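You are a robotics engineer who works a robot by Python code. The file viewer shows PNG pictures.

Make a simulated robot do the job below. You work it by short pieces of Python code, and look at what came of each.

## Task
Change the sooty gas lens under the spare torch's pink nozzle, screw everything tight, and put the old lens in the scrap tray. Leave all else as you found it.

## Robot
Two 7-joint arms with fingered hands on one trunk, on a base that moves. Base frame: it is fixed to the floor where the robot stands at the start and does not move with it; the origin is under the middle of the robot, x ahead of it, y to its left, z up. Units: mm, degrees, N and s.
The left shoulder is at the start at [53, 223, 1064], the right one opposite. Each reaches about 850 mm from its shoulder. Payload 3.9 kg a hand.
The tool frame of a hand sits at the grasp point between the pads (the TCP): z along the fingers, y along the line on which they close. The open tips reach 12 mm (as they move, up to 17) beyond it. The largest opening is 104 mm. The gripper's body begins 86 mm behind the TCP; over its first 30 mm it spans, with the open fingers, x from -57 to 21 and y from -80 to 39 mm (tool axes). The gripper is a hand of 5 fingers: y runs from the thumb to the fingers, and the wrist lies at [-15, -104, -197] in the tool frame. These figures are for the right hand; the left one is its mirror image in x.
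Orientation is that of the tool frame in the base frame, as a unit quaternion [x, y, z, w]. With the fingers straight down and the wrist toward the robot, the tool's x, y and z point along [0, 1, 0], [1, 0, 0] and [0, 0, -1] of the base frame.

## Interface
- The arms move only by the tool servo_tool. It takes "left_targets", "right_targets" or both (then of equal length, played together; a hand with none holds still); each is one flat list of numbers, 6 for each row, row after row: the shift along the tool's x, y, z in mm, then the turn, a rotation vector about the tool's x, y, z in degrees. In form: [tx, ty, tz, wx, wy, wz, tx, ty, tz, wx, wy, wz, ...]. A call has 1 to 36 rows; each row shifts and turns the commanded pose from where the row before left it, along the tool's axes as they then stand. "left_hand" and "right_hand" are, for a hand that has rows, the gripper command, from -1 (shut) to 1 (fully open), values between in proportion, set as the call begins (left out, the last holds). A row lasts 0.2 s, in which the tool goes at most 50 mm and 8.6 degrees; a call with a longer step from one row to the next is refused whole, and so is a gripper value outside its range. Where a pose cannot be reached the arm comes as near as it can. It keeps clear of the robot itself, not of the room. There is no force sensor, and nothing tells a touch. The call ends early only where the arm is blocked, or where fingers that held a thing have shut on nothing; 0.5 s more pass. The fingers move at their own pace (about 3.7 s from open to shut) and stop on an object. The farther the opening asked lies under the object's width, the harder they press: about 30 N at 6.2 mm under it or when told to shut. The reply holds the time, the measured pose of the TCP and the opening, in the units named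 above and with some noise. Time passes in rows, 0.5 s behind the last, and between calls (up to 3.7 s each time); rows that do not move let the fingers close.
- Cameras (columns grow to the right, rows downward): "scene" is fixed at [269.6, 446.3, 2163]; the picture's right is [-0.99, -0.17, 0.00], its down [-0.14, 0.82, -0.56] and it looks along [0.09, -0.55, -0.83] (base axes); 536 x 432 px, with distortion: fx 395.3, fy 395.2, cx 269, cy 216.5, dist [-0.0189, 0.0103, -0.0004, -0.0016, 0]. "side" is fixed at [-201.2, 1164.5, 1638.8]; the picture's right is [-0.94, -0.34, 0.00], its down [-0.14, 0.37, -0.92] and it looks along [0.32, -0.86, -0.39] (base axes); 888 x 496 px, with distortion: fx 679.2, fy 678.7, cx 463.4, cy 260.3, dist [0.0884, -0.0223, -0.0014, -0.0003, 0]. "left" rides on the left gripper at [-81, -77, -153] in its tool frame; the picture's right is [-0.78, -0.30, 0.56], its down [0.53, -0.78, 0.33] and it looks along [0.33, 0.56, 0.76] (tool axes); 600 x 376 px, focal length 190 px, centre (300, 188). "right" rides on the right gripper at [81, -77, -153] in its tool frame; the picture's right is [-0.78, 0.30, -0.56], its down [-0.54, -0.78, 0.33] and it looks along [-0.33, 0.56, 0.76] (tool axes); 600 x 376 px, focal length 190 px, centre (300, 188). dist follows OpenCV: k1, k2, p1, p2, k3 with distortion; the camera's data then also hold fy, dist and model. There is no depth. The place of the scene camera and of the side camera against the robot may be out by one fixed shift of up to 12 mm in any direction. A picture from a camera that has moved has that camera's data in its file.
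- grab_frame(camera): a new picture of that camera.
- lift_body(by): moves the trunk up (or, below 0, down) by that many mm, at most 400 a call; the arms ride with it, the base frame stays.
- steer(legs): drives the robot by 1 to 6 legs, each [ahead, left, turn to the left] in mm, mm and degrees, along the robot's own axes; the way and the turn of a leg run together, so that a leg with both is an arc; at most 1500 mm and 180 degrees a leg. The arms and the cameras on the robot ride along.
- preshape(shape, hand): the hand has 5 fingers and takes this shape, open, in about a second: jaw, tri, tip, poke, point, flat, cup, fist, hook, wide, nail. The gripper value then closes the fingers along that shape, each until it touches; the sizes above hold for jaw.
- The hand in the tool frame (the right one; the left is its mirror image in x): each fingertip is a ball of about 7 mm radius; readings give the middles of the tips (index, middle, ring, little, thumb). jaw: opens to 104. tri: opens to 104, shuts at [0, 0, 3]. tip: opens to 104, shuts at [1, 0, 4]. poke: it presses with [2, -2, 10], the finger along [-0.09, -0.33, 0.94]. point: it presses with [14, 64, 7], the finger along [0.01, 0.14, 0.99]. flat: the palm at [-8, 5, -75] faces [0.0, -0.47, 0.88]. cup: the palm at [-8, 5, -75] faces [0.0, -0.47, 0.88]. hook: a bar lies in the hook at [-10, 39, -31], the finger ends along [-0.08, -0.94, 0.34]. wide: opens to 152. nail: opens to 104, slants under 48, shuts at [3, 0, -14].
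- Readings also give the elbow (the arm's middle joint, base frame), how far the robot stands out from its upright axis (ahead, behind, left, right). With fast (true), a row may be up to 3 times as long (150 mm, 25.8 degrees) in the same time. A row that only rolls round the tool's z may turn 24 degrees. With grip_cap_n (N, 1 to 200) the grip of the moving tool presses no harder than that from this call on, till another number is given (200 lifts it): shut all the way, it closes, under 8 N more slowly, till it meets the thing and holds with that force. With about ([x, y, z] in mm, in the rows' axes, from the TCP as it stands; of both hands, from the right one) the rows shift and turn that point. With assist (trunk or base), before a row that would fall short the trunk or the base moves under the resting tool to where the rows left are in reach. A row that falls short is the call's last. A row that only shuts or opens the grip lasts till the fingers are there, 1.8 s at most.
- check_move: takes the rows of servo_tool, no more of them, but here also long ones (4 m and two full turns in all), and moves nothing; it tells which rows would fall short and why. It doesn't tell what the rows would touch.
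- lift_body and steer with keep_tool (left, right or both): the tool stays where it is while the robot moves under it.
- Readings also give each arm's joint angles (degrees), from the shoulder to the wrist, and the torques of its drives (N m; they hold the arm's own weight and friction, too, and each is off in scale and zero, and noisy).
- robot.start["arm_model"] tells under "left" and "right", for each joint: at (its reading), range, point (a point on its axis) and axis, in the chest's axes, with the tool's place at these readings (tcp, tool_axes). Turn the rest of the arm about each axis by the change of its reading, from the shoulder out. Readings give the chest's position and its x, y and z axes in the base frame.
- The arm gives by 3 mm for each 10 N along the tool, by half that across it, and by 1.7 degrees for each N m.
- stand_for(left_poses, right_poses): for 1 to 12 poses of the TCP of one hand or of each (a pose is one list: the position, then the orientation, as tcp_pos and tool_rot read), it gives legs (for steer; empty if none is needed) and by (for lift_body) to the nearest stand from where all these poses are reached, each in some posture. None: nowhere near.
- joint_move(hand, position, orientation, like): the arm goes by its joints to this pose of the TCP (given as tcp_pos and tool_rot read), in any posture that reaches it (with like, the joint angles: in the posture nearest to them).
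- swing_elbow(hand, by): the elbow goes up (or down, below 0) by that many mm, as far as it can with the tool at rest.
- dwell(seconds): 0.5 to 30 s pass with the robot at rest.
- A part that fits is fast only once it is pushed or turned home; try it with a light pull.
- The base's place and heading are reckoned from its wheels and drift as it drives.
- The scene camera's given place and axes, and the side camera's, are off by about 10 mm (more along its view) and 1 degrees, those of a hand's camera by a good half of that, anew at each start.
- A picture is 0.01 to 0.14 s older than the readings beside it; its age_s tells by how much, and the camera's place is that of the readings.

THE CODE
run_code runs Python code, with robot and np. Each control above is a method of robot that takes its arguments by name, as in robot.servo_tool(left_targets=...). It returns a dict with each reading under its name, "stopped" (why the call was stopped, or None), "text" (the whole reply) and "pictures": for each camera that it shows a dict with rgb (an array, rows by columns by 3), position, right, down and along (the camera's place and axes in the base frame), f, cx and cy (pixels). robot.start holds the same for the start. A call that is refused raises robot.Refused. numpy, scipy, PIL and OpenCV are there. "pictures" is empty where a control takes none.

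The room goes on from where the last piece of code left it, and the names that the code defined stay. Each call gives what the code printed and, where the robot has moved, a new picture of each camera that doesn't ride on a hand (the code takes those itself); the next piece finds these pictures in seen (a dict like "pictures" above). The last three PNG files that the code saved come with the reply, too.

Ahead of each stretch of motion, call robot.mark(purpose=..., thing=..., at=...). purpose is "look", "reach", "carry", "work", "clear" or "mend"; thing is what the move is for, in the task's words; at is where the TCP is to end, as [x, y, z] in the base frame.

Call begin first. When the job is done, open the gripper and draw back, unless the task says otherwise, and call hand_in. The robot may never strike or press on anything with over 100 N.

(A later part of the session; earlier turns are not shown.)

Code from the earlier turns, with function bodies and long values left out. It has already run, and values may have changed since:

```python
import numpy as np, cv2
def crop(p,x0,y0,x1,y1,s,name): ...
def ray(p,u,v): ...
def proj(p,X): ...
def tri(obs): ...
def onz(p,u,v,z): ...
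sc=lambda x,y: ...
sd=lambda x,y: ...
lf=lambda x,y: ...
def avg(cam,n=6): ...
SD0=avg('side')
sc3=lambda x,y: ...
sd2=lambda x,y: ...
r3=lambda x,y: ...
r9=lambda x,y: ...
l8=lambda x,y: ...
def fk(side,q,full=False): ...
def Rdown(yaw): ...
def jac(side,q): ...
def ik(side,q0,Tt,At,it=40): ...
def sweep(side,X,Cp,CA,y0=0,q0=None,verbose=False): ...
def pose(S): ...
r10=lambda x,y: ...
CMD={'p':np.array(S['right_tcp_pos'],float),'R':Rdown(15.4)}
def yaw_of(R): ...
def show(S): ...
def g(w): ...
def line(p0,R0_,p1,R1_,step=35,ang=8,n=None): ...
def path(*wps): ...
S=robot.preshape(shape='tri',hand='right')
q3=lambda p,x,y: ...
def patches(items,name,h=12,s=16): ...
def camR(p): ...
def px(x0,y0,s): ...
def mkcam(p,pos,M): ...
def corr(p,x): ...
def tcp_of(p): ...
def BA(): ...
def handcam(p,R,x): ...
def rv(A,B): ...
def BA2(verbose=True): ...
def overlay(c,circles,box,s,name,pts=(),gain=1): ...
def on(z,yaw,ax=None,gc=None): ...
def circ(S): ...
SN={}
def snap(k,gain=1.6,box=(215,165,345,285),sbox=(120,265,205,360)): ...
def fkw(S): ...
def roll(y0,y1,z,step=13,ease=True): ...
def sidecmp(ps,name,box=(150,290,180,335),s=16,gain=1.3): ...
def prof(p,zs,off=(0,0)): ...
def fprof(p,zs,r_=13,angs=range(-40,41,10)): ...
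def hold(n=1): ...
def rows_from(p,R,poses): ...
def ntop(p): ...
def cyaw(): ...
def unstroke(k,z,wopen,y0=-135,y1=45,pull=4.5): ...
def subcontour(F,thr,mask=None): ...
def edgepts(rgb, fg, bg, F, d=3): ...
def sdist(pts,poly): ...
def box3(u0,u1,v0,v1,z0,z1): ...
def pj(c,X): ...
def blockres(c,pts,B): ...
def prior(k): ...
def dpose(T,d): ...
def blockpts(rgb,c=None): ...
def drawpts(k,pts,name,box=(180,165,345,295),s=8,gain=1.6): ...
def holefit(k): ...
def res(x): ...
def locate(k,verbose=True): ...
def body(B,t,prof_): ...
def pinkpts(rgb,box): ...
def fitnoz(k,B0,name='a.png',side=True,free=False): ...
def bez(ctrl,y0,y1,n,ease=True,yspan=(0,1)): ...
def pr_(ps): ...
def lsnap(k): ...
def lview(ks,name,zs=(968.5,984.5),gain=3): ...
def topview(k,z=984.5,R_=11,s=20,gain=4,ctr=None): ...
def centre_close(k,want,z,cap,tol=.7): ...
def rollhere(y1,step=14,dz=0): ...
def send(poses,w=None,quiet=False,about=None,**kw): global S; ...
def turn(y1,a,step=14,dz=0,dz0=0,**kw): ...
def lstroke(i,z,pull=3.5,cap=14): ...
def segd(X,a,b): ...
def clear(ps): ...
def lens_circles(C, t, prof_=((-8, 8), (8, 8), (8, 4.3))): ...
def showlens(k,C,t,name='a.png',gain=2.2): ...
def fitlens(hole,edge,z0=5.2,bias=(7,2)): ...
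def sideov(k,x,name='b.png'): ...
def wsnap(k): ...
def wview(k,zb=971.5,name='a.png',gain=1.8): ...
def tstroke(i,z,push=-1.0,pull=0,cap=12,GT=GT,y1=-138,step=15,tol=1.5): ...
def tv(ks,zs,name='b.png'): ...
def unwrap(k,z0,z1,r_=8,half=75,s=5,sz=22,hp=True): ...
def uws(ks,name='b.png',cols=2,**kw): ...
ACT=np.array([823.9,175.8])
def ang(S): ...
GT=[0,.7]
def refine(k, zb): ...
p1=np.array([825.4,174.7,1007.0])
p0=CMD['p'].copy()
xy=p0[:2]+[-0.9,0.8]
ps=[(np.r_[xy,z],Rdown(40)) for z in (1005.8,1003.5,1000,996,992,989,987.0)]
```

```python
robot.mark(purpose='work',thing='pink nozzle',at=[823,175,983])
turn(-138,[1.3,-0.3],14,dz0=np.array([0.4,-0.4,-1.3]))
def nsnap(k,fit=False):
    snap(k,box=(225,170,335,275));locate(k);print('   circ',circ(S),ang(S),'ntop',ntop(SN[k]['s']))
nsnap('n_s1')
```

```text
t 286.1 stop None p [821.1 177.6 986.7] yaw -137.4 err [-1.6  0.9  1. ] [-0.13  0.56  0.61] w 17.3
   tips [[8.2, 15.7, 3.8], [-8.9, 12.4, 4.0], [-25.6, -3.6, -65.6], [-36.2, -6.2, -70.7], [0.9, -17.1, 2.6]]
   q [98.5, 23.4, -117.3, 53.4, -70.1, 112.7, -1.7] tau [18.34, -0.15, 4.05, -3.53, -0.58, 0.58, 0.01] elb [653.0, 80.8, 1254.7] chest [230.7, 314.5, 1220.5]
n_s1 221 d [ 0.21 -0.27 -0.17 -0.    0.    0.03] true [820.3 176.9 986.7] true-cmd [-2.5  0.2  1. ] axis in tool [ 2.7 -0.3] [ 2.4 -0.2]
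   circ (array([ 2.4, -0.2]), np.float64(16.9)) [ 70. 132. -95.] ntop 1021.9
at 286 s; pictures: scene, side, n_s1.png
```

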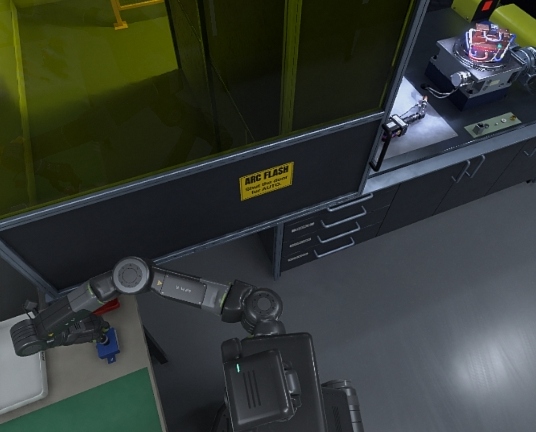

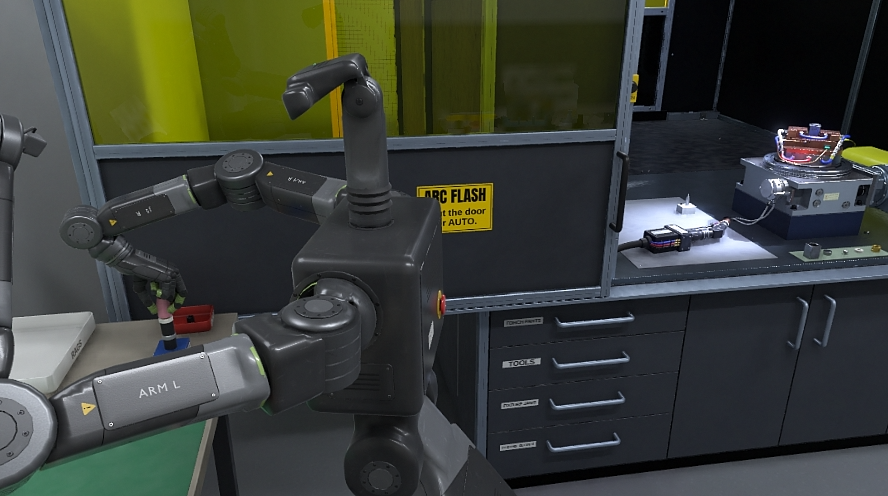

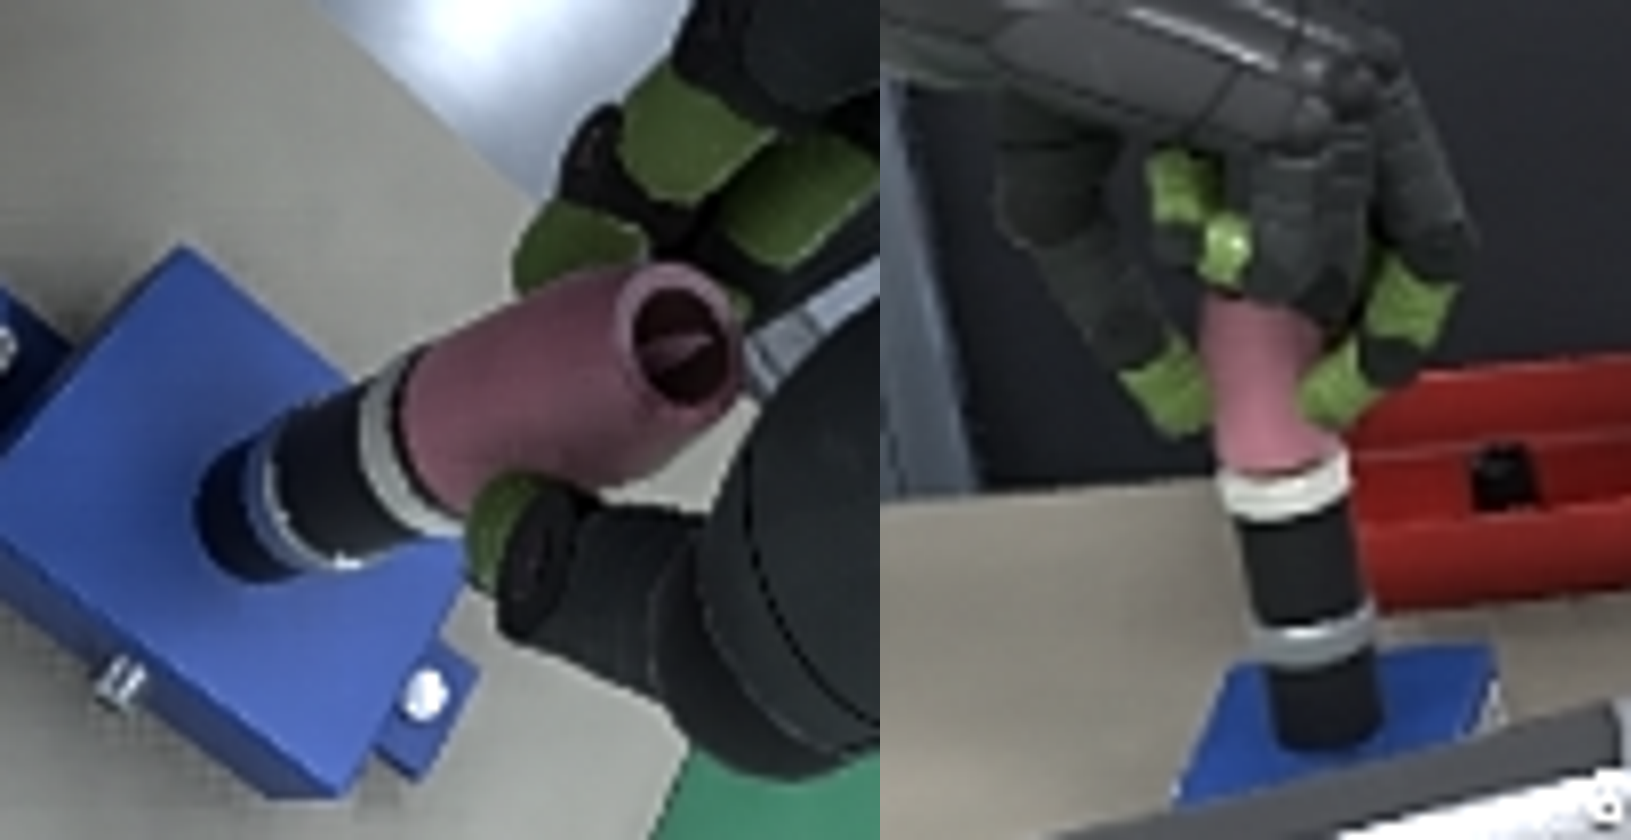

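```python
print(ACT,GT)
GN=[0.8,0.3]
def nback(i,z,cap,tol=1.5):
    send(hold(),w=36,quiet=True);assert S['right_gripper_width']>30 and not S['stopped']
    turn(42,GN,20,dz0=np.r_[ACT,z-.8]-CMD['p']-CMD['R']@np.r_[GN,0],quiet=True);assert not S['stopped']
    centre_close('n_b%d'%i,GN,z,cap,tol=tol);assert not S['stopped']
    print('   ntop',ntop(SN['n_b%d'%i]['s']),'ang',ang(S))
    assert abs(S['right_fingertips'][4][0])<6
def nstroke(i,z,push=-1.0,pull=0,cap=14,y1=-138,step=15):
    nback(i,z,cap)
    turn(y1,GN,step,dz0=push,dz=pull);nsnap('n_s%d'%i)
nstroke(2,985.7,pull=4)
```

```text
[823.9 175.8] [0, 0.7]
n_b2 162 d [ 0.12 -0.37 -0.01 -0.01 -0.    0.  ] true [821.8 175.2 985.7] true-cmd [-2.4  0.2  0.8] axis in tool [-0.5  0.3] [0.1 0.2]
  correction [ 0.9 -0.9  0. ]
  grip 291.9 18.8 [[9.8, 14.8, 3.7], [-8.8, 16.2, 4.3], [0.5, -17.4, 3.1], [-24.8, -6.6, -61.0]] (array([-0.6,  0.4]), np.float64(17.8))
   ntop 1008.9 ang [ 54. 117. -86.]
t 295.3 stop None p [823.4 175.1 986.3] yaw -138.2 err [-0.2 -1.5 -1.6] [-0.48  0.34 -0.16] w 18.0
   tips [[9.8, 14.8, 3.7], [-8.7, 14.8, 4.1], [-25.3, -4.5, -66.5], [-36.7, -4.0, -70.5], [1.3, -17.7, 3.2]]
   q [97.9, 23.5, -116.9, 53.2, -70.6, 112.6, -1.1] tau [21.81, -0.76, 5.72, -1.41, 0.33, 1.56, -0.09] elb [654.3, 79.8, 1256.7] chest [233.2, 312.6, 1224.2]
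n_s2 232 d [-1.26 -0.52 -0.35 -0.    0.02  0.03] true [822.1 175.  985.3] true-cmd [-1.5 -1.6 -2.6] axis in tool [ 0.1 -0.2] [ 0.6 -0.1]
   circ (array([ 0.6, -0.1]), np.float64(17.6)) [ 58. 122. -88.] ntop 1021.8
at 295 s; pictures: scene, side, n_b2.png, n_s2.png
```

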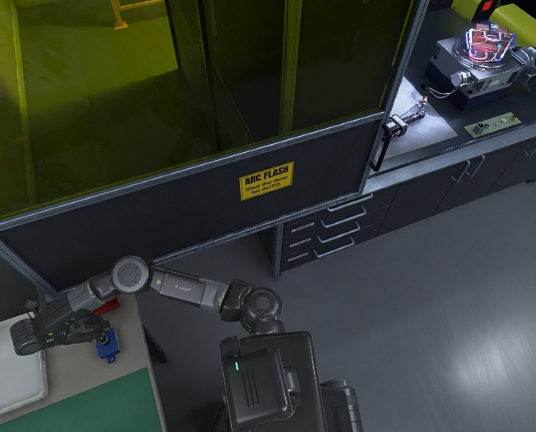

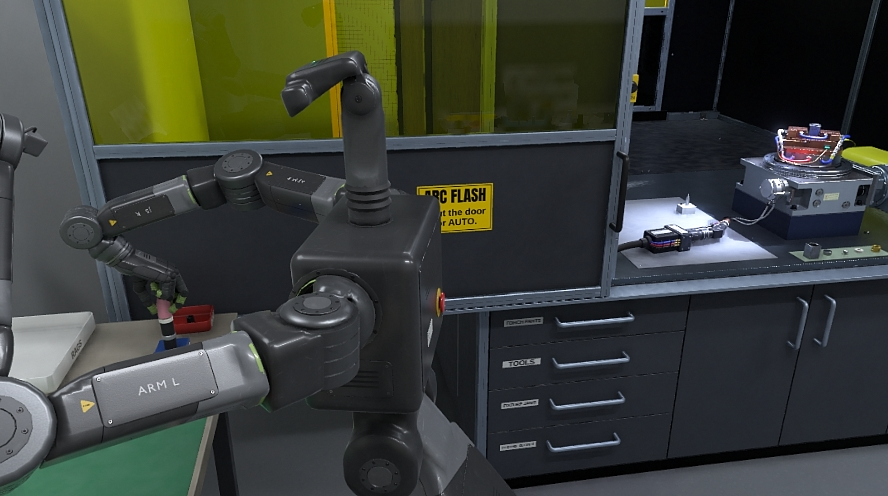

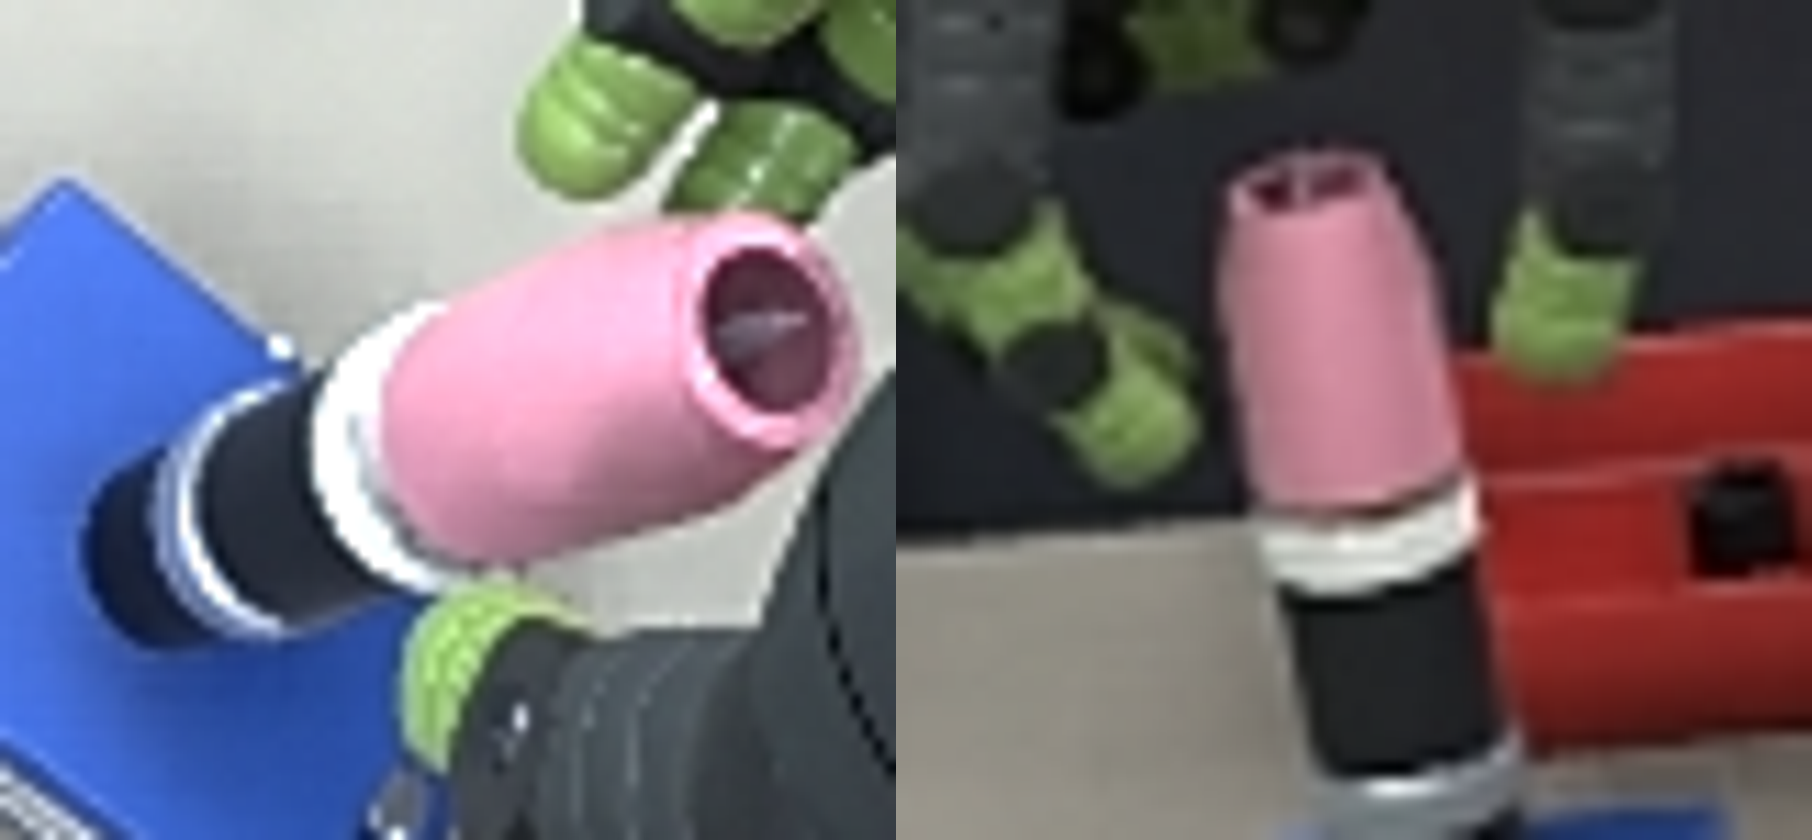

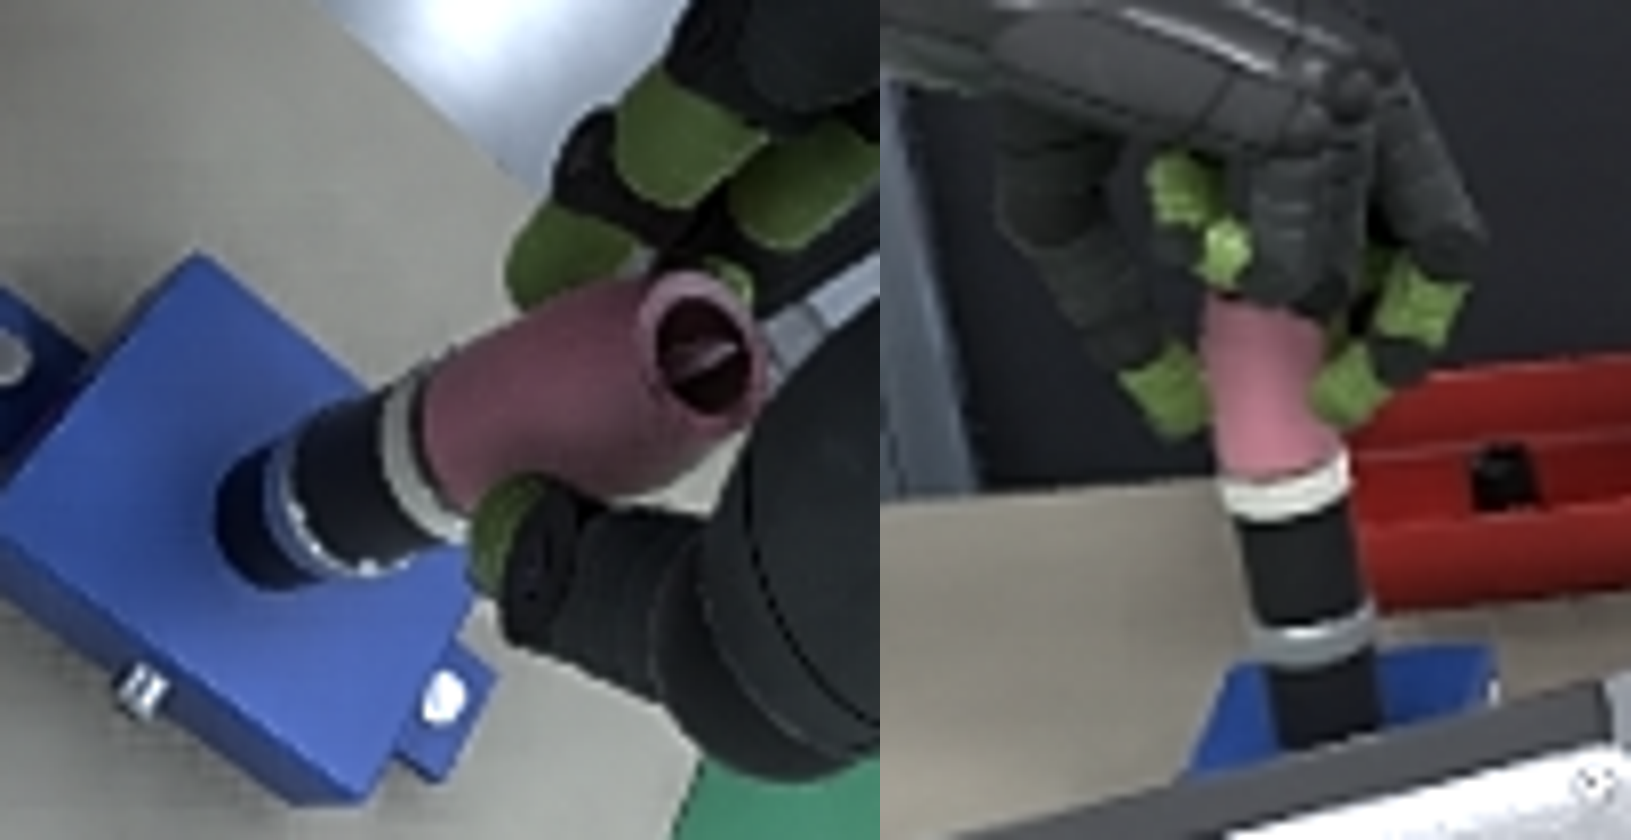

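```python
ACT=np.array([824.2,175.6])
nstroke(3,984.6,cap=16)
nstroke(4,983.8,cap=16)
```

```text
n_b3 157 d [-0.34 -0.28  0.24 -0.02  0.    0.01] true [824.  174.7 984.9] true-cmd [-0.5 -0.1  1.1] axis in tool [ 1.4 -1. ] [ 0.6 -0.2]
  correction [-1.3 -0.4 -0.3]
  grip 301.2 16.3 [[10.1, 15.1, 5.1], [-7.8, 13.6, 3.1], [-0.4, -18.6, 3.3], [-25.1, -6.0, -61.0]] (array([ 2.4, -1. ]), np.float64(17.8))
   ntop 1009.4 ang [ 64. 125. -99.]
t 304.5 stop None p [821.3 174.3 984. ] yaw -137.8 err [-2.6 -2.1  1.2] [-0.26 -0.01  0.2 ] w 14.6
   tips [[8.4, 13.1, 5.0], [-10.0, 13.3, 4.1], [-25.6, -4.1, -66.9], [-37.4, -4.8, -70.3], [-0.4, -18.6, 3.3]]
   q [98.7, 23.3, -118.2, 53.4, -69.8, 112.0, -1.5] tau [18.58, -0.64, 4.85, -2.01, 0.21, 0.4, -0.21] elb [651.3, 80.5, 1255.0] chest [231.7, 312.7, 1221.8]
n_s3 220 d [-0.15  0.59 -0.01  0.02  0.01  0.01] true [821.4 175.  983.9] true-cmd [-2.5 -1.4  1.1] axis in tool [ 0.5 -0.8] [-1.  -1.4]
   circ (array([-1. , -1.4]), np.float64(17.2)) [ 57. 121. -88.] ntop 1021.9
n_b4 157 d [-0.06  0.38  0.66  0.    0.    0.01] true [822.4 175.  983.1] true-cmd [-2.1  0.2  0.1] axis in tool [ 0.1 -0. ] [2.8 0.4]
  correction [ 0.3 -0.8  0.7]
  grip 310.6 19.0 [[9.4, 15.9, 3.8], [-9.5, 14.8, 2.8], [-0.1, -17.3, 2.8], [-25.1, -7.3, -61.4]] (array([0.8, 0.4]), np.float64(17.7))
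   ntop 1007.6 ang [ 61. 126. -93.]
t 313.9 stop None p [823.6 176.4 982.6] yaw -137.9 err [-0.3  0.   0.6] [-0.17  0.45  0.1 ] w 17.2
   tips [[10.4, 16.1, 4.1], [-9.5, 14.8, 2.8], [-24.5, -3.5, -65.7], [-37.4, -6.5, -69.4], [-0.1, -17.3, 2.8]]
   q [98.0, 22.9, -118.4, 52.6, -69.6, 111.7, -1.8] tau [19.35, -0.18, 5.03, -1.64, 0.43, 1.34, -0.11] elb [653.3, 81.3, 1253.3] chest [232.1, 312.6, 1225.7]
n_s4 223 d [-0.41 -0.33 -0.05  0.    0.02  0.02] true [822.4 175.9 982.3] true-cmd [-1.5 -0.5  0.3] axis in tool [0.6 0.6] [1.4 0.6]
   circ (array([1.4, 0.6]), np.float64(17.9)) [ 60. 128. -95.] ntop 1021.9
at 314 s; pictures: scene, side, n_s3.png, n_b4.png, n_s4.png
```

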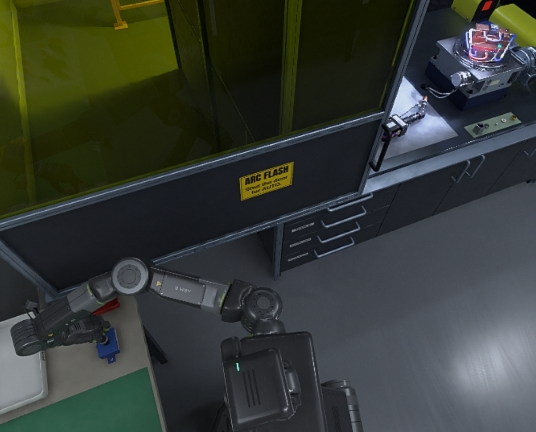

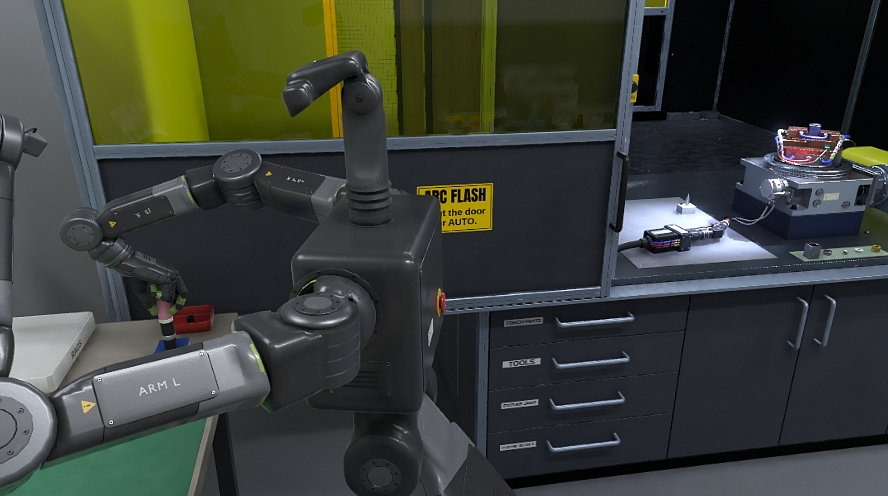

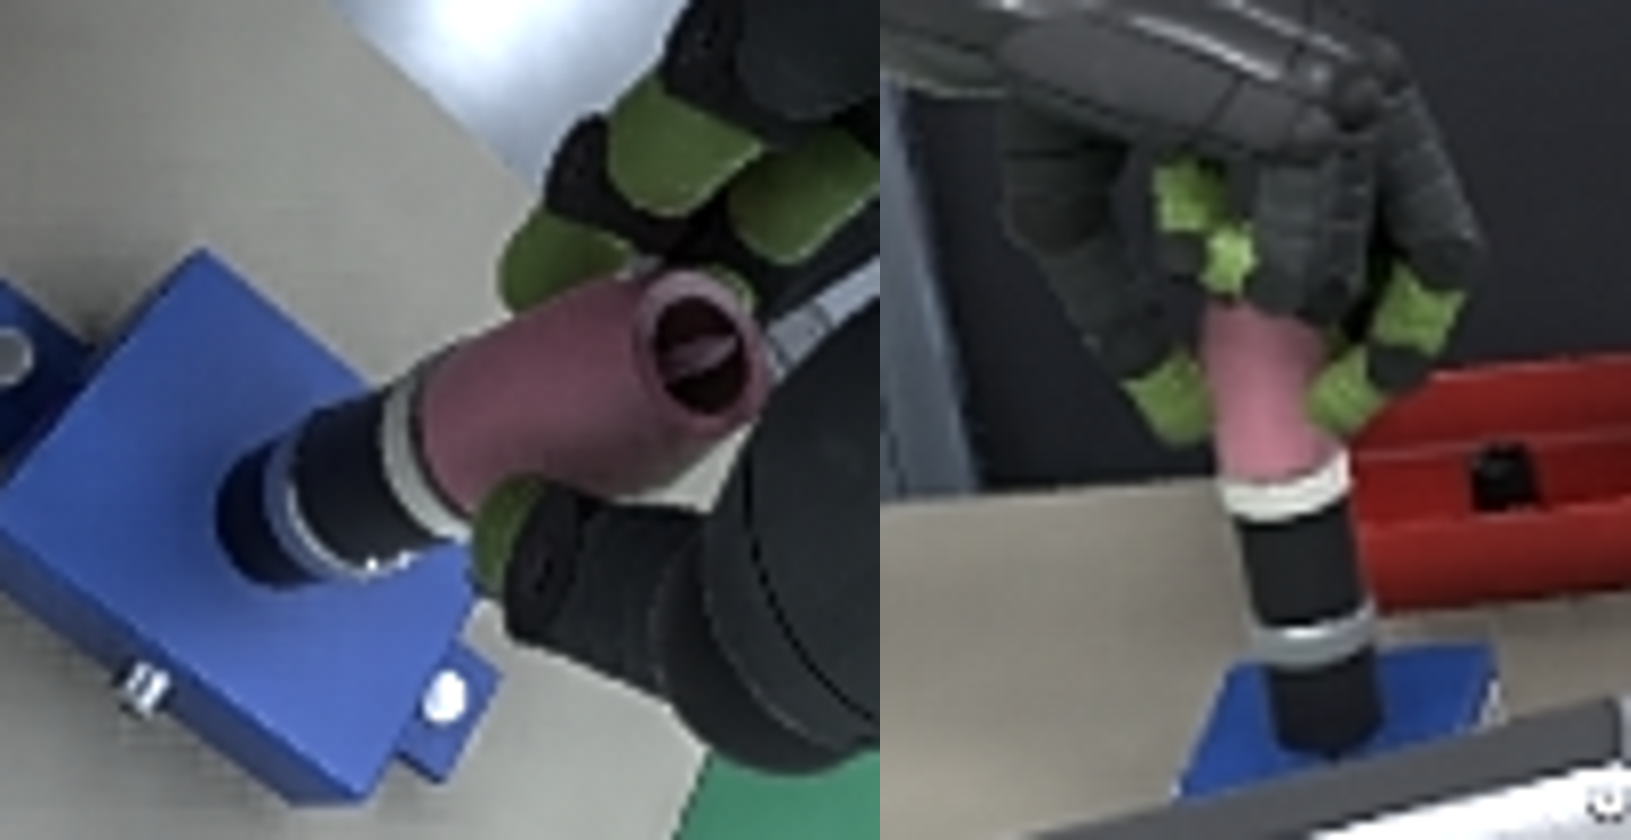

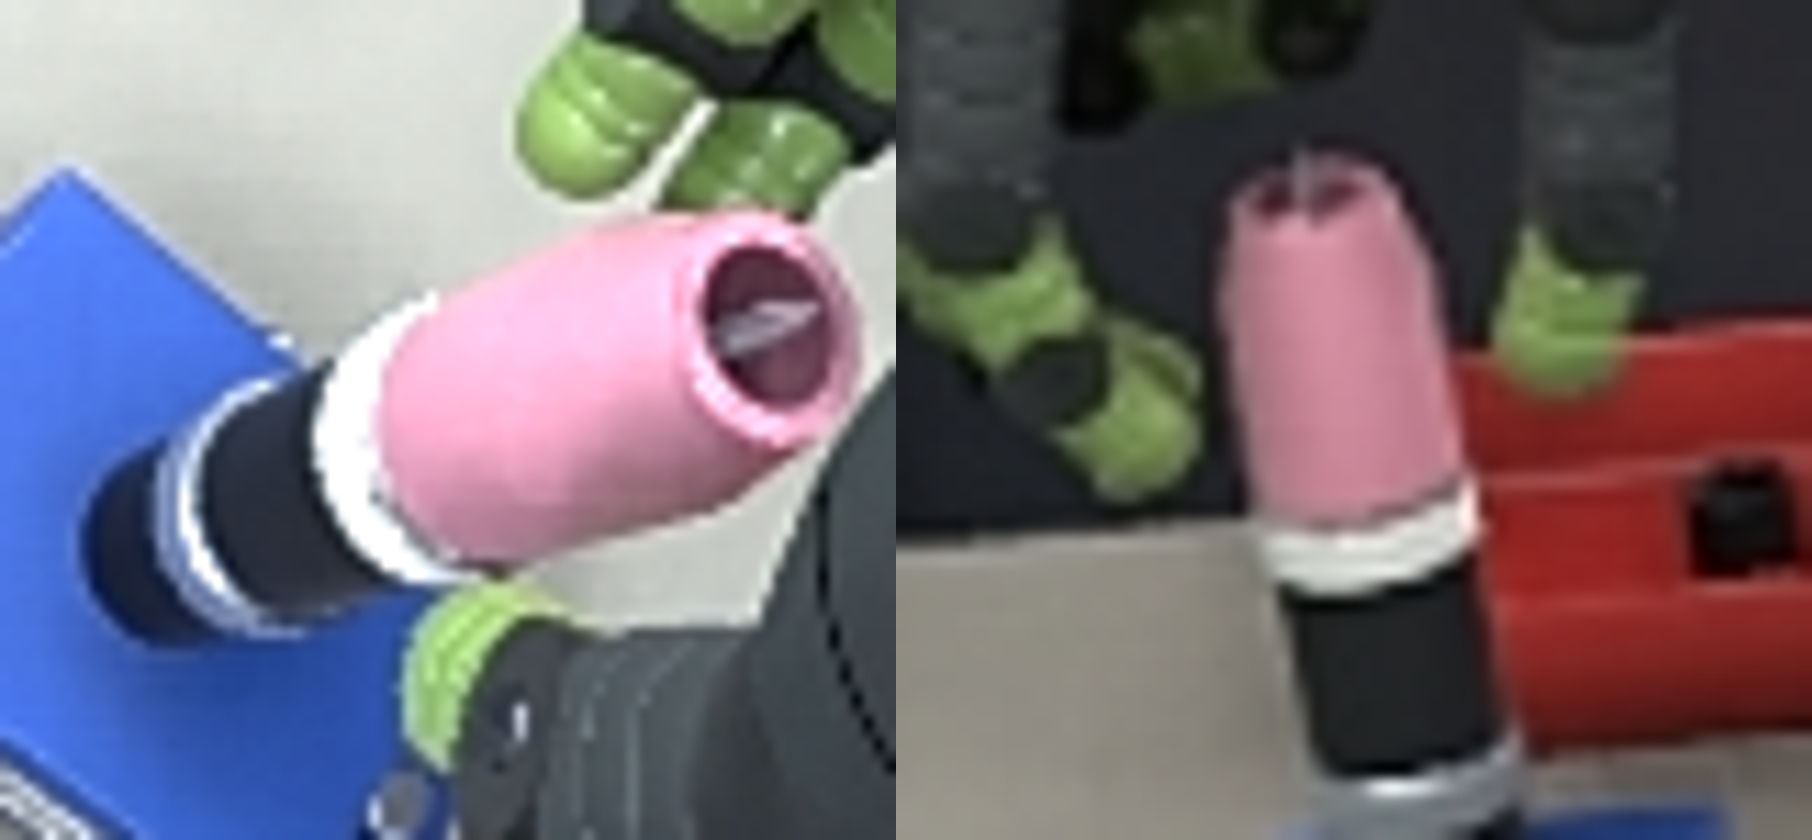

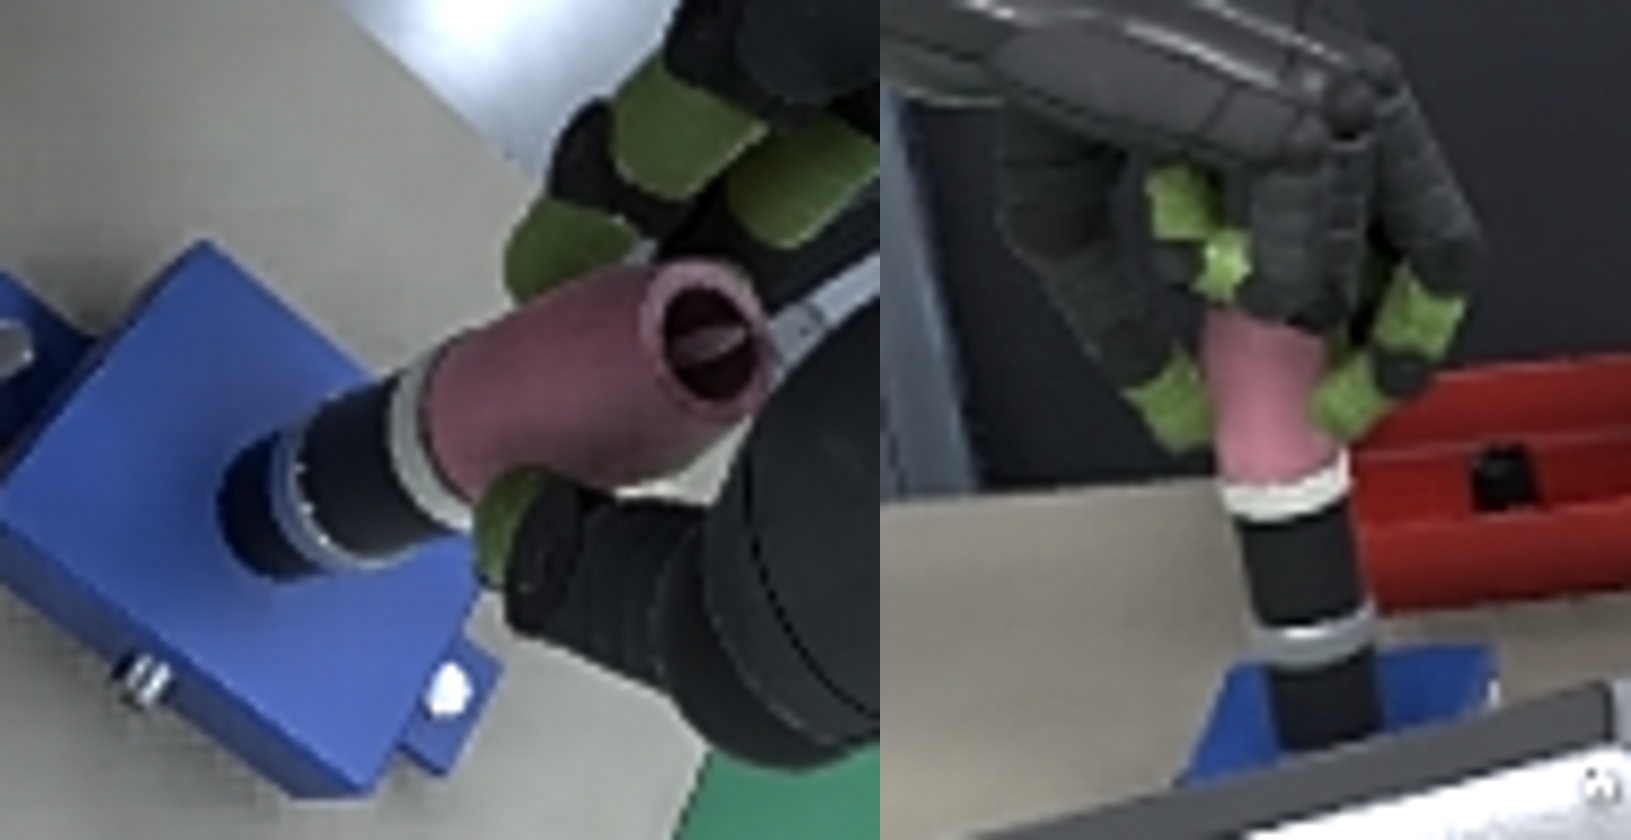

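```python
nstroke(5,983.0,cap=18)
nback(6,982.3,24)
nsnap('n_g6')
sidecmp([SD0,SN['n_b2']['s'],SN['n_b4']['s'],SN['n_b6']['s']],'cmp.png')
```

```text
n_b5 162 d [-1.2  -0.2  -0.59 -0.01  0.02  0.01] true [823.  174.  983.1] true-cmd [-1.5 -0.8  0.9] axis in tool [1.2 0.2] [0.2 0.3]
  correction [-0.4  0.2 -0.1]
  grip 320.6 16.9 [[9.0, 15.6, 4.3], [-6.9, 14.6, 4.2], [-0.9, -18.4, 2.5], [-25.0, -7.4, -59.8]] (array([ 2.1, -0.8]), np.float64(17.8))
   ntop 1007.4 ang [  67.  120. -100.]
t 323.8 stop None p [821.5 177.4 982. ] yaw -137.6 err [-2.4  1.   0.8] [-0.27  0.24  0.35] w 15.7
   tips [[8.8, 14.6, 4.3], [-10.2, 13.8, 2.7], [-24.6, -4.1, -65.8], [-36.4, -6.0, -69.9], [-0.8, -17.2, 3.7]]
   q [97.0, 23.9, -114.7, 53.3, -72.6, 113.3, -1.1] tau [19.12, 0.22, 4.16, -2.89, -0.48, 1.23, -0.02] elb [652.0, 76.8, 1248.6] chest [231.8, 313.3, 1222.7]
n_s5 233 d [ 0.27 -0.94 -0.15  0.    0.    0.09] true [822.1 175.1 982. ] true-cmd [-1.8 -1.3  0.8] axis in tool [ 0.2 -0.1] [-0.1 -0.1]
   circ (array([-0.1, -0.1]), np.float64(17.2)) [ 59. 126. -92.] ntop 1021.9
n_b6 156 d [ 0.09  0.18 -0.06  0.01 -0.    0.01] true [822.9 173.  981.9] true-cmd [-1.6 -1.8  0.4] axis in tool [1.9 0.9] [-2.3  0.1]
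  correction [-0.2  1.2  0.4]
  grip 330.5 16.8 [[8.7, 16.1, 4.2], [-8.8, 13.5, 3.5], [-0.1, -17.2, 3.2], [-24.8, -6.9, -60.0]] (array([2.1, 0. ]), np.float64(17.4))
   ntop 1006.8 ang [ 68. 129. -97.]
n_g6 175 d [ 0.2   0.19 -0.11  0.   -0.01  0.01] true [823.  173.2 981.5] true-cmd [-1.5 -1.6 -0. ] axis in tool [1.8 0.8] [2.1 0. ]
   circ (array([2.1, 0. ]), np.float64(17.4)) [ 68. 129. -97.] ntop 1007.0
at 330 s; pictures: scene, side, n_b6.png, n_g6.png, cmp.png
```

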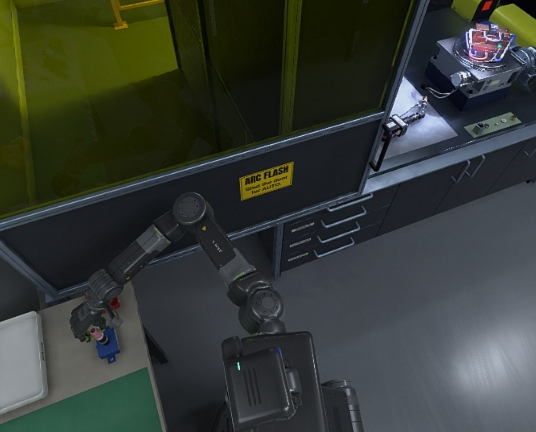

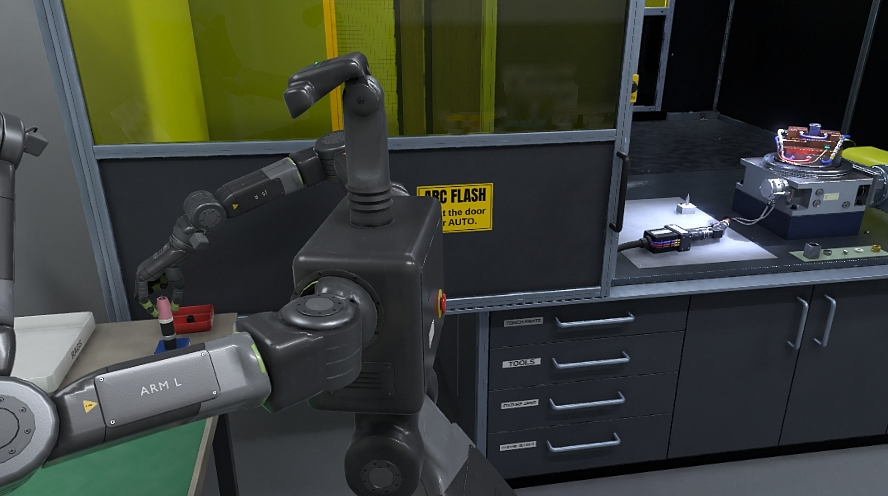

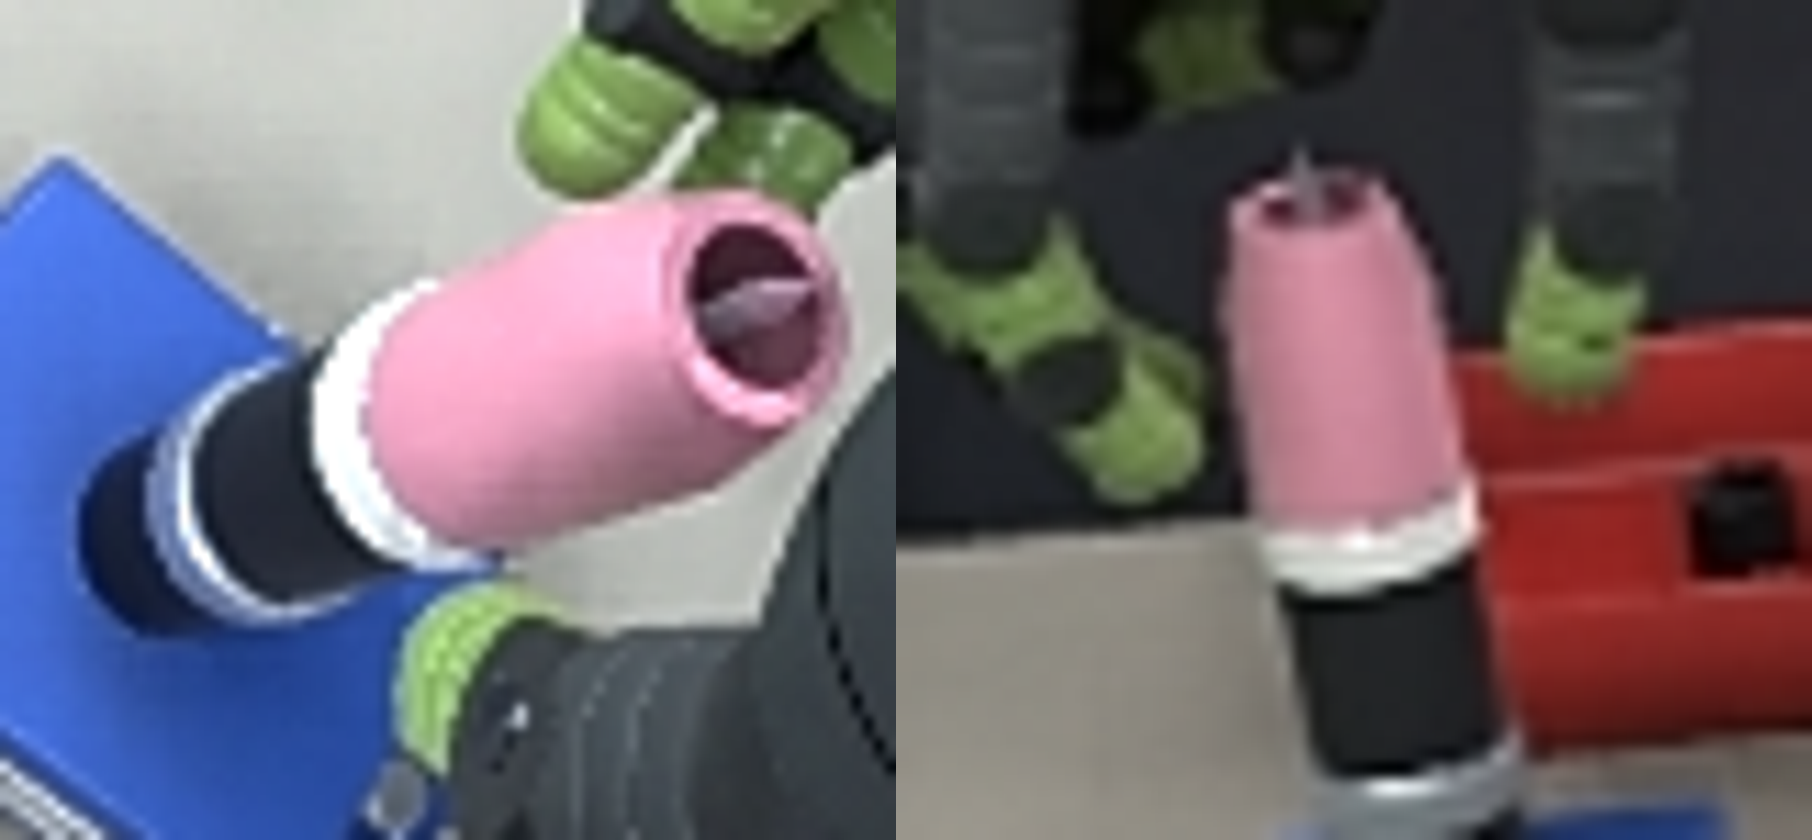

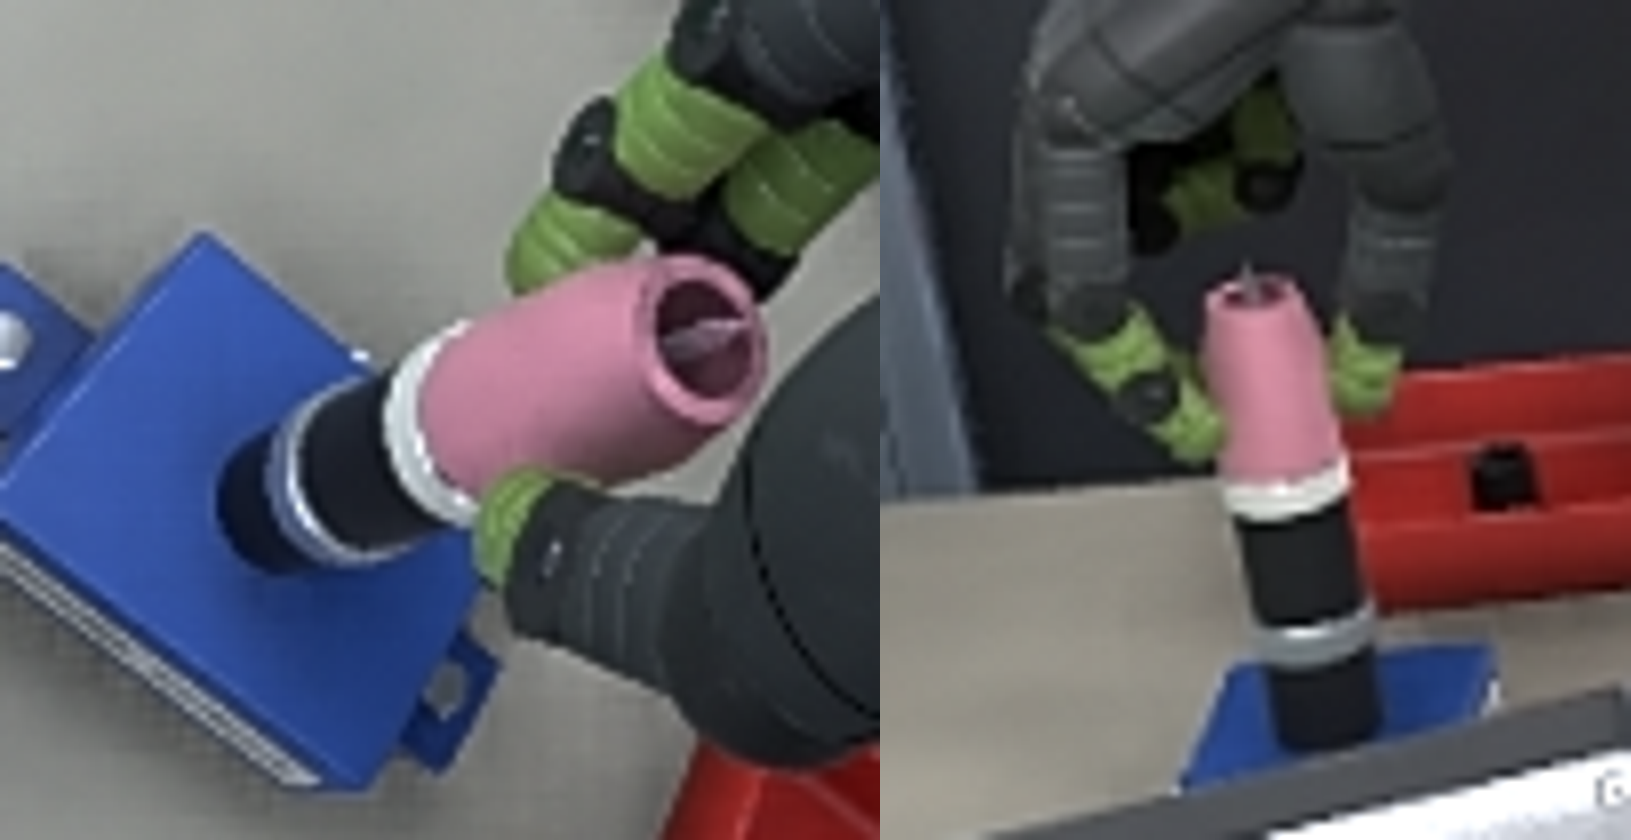

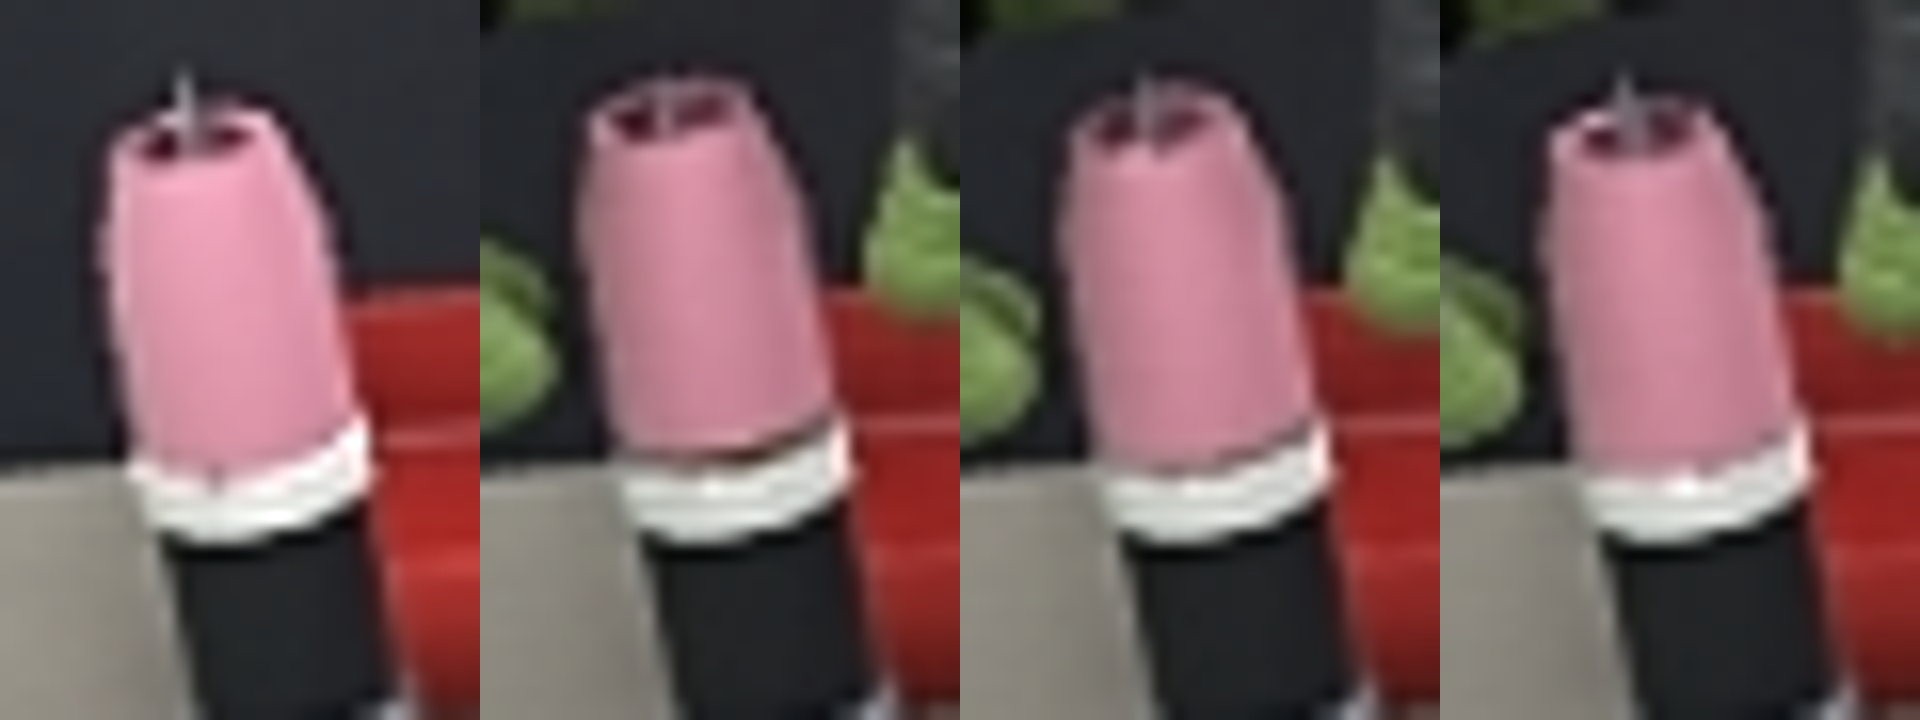

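```python
turn(-138,[1.3,0.4],14,dz0=-0.8)
nsnap('n_s6')
```

```text
t 334.0 stop None p [822.  177.7 981.3] yaw -137.8 err [-1.4  0.4  0.6] [-0.16  0.2   0.2 ] w 15.2
   tips [[8.7, 16.1, 4.2], [-10.0, 13.5, 2.9], [-24.6, -4.7, -65.0], [-37.0, -5.8, -71.0], [1.2, -15.7, 2.4]]
   q [96.7, 23.8, -114.7, 53.0, -72.4, 113.0, -1.2] tau [19.67, 0.62, 4.51, -1.72, -0.15, 1.36, -0.09] elb [656.5, 79.0, 1246.7] chest [231.9, 314.2, 1223.4]
n_s6 219 d [-0.31 -0.09 -0.02  0.    0.02  0.02] true [821.7 176.8 980.6] true-cmd [-1.6 -0.5 -0.1] axis in tool [1.7 0.7] [1.3 1.1]
   circ (array([1.3, 1.1]), np.float64(16.8)) [ 64. 132. -90.] ntop 1020.2
at 334 s; pictures: scene, side, n_s6.png
```

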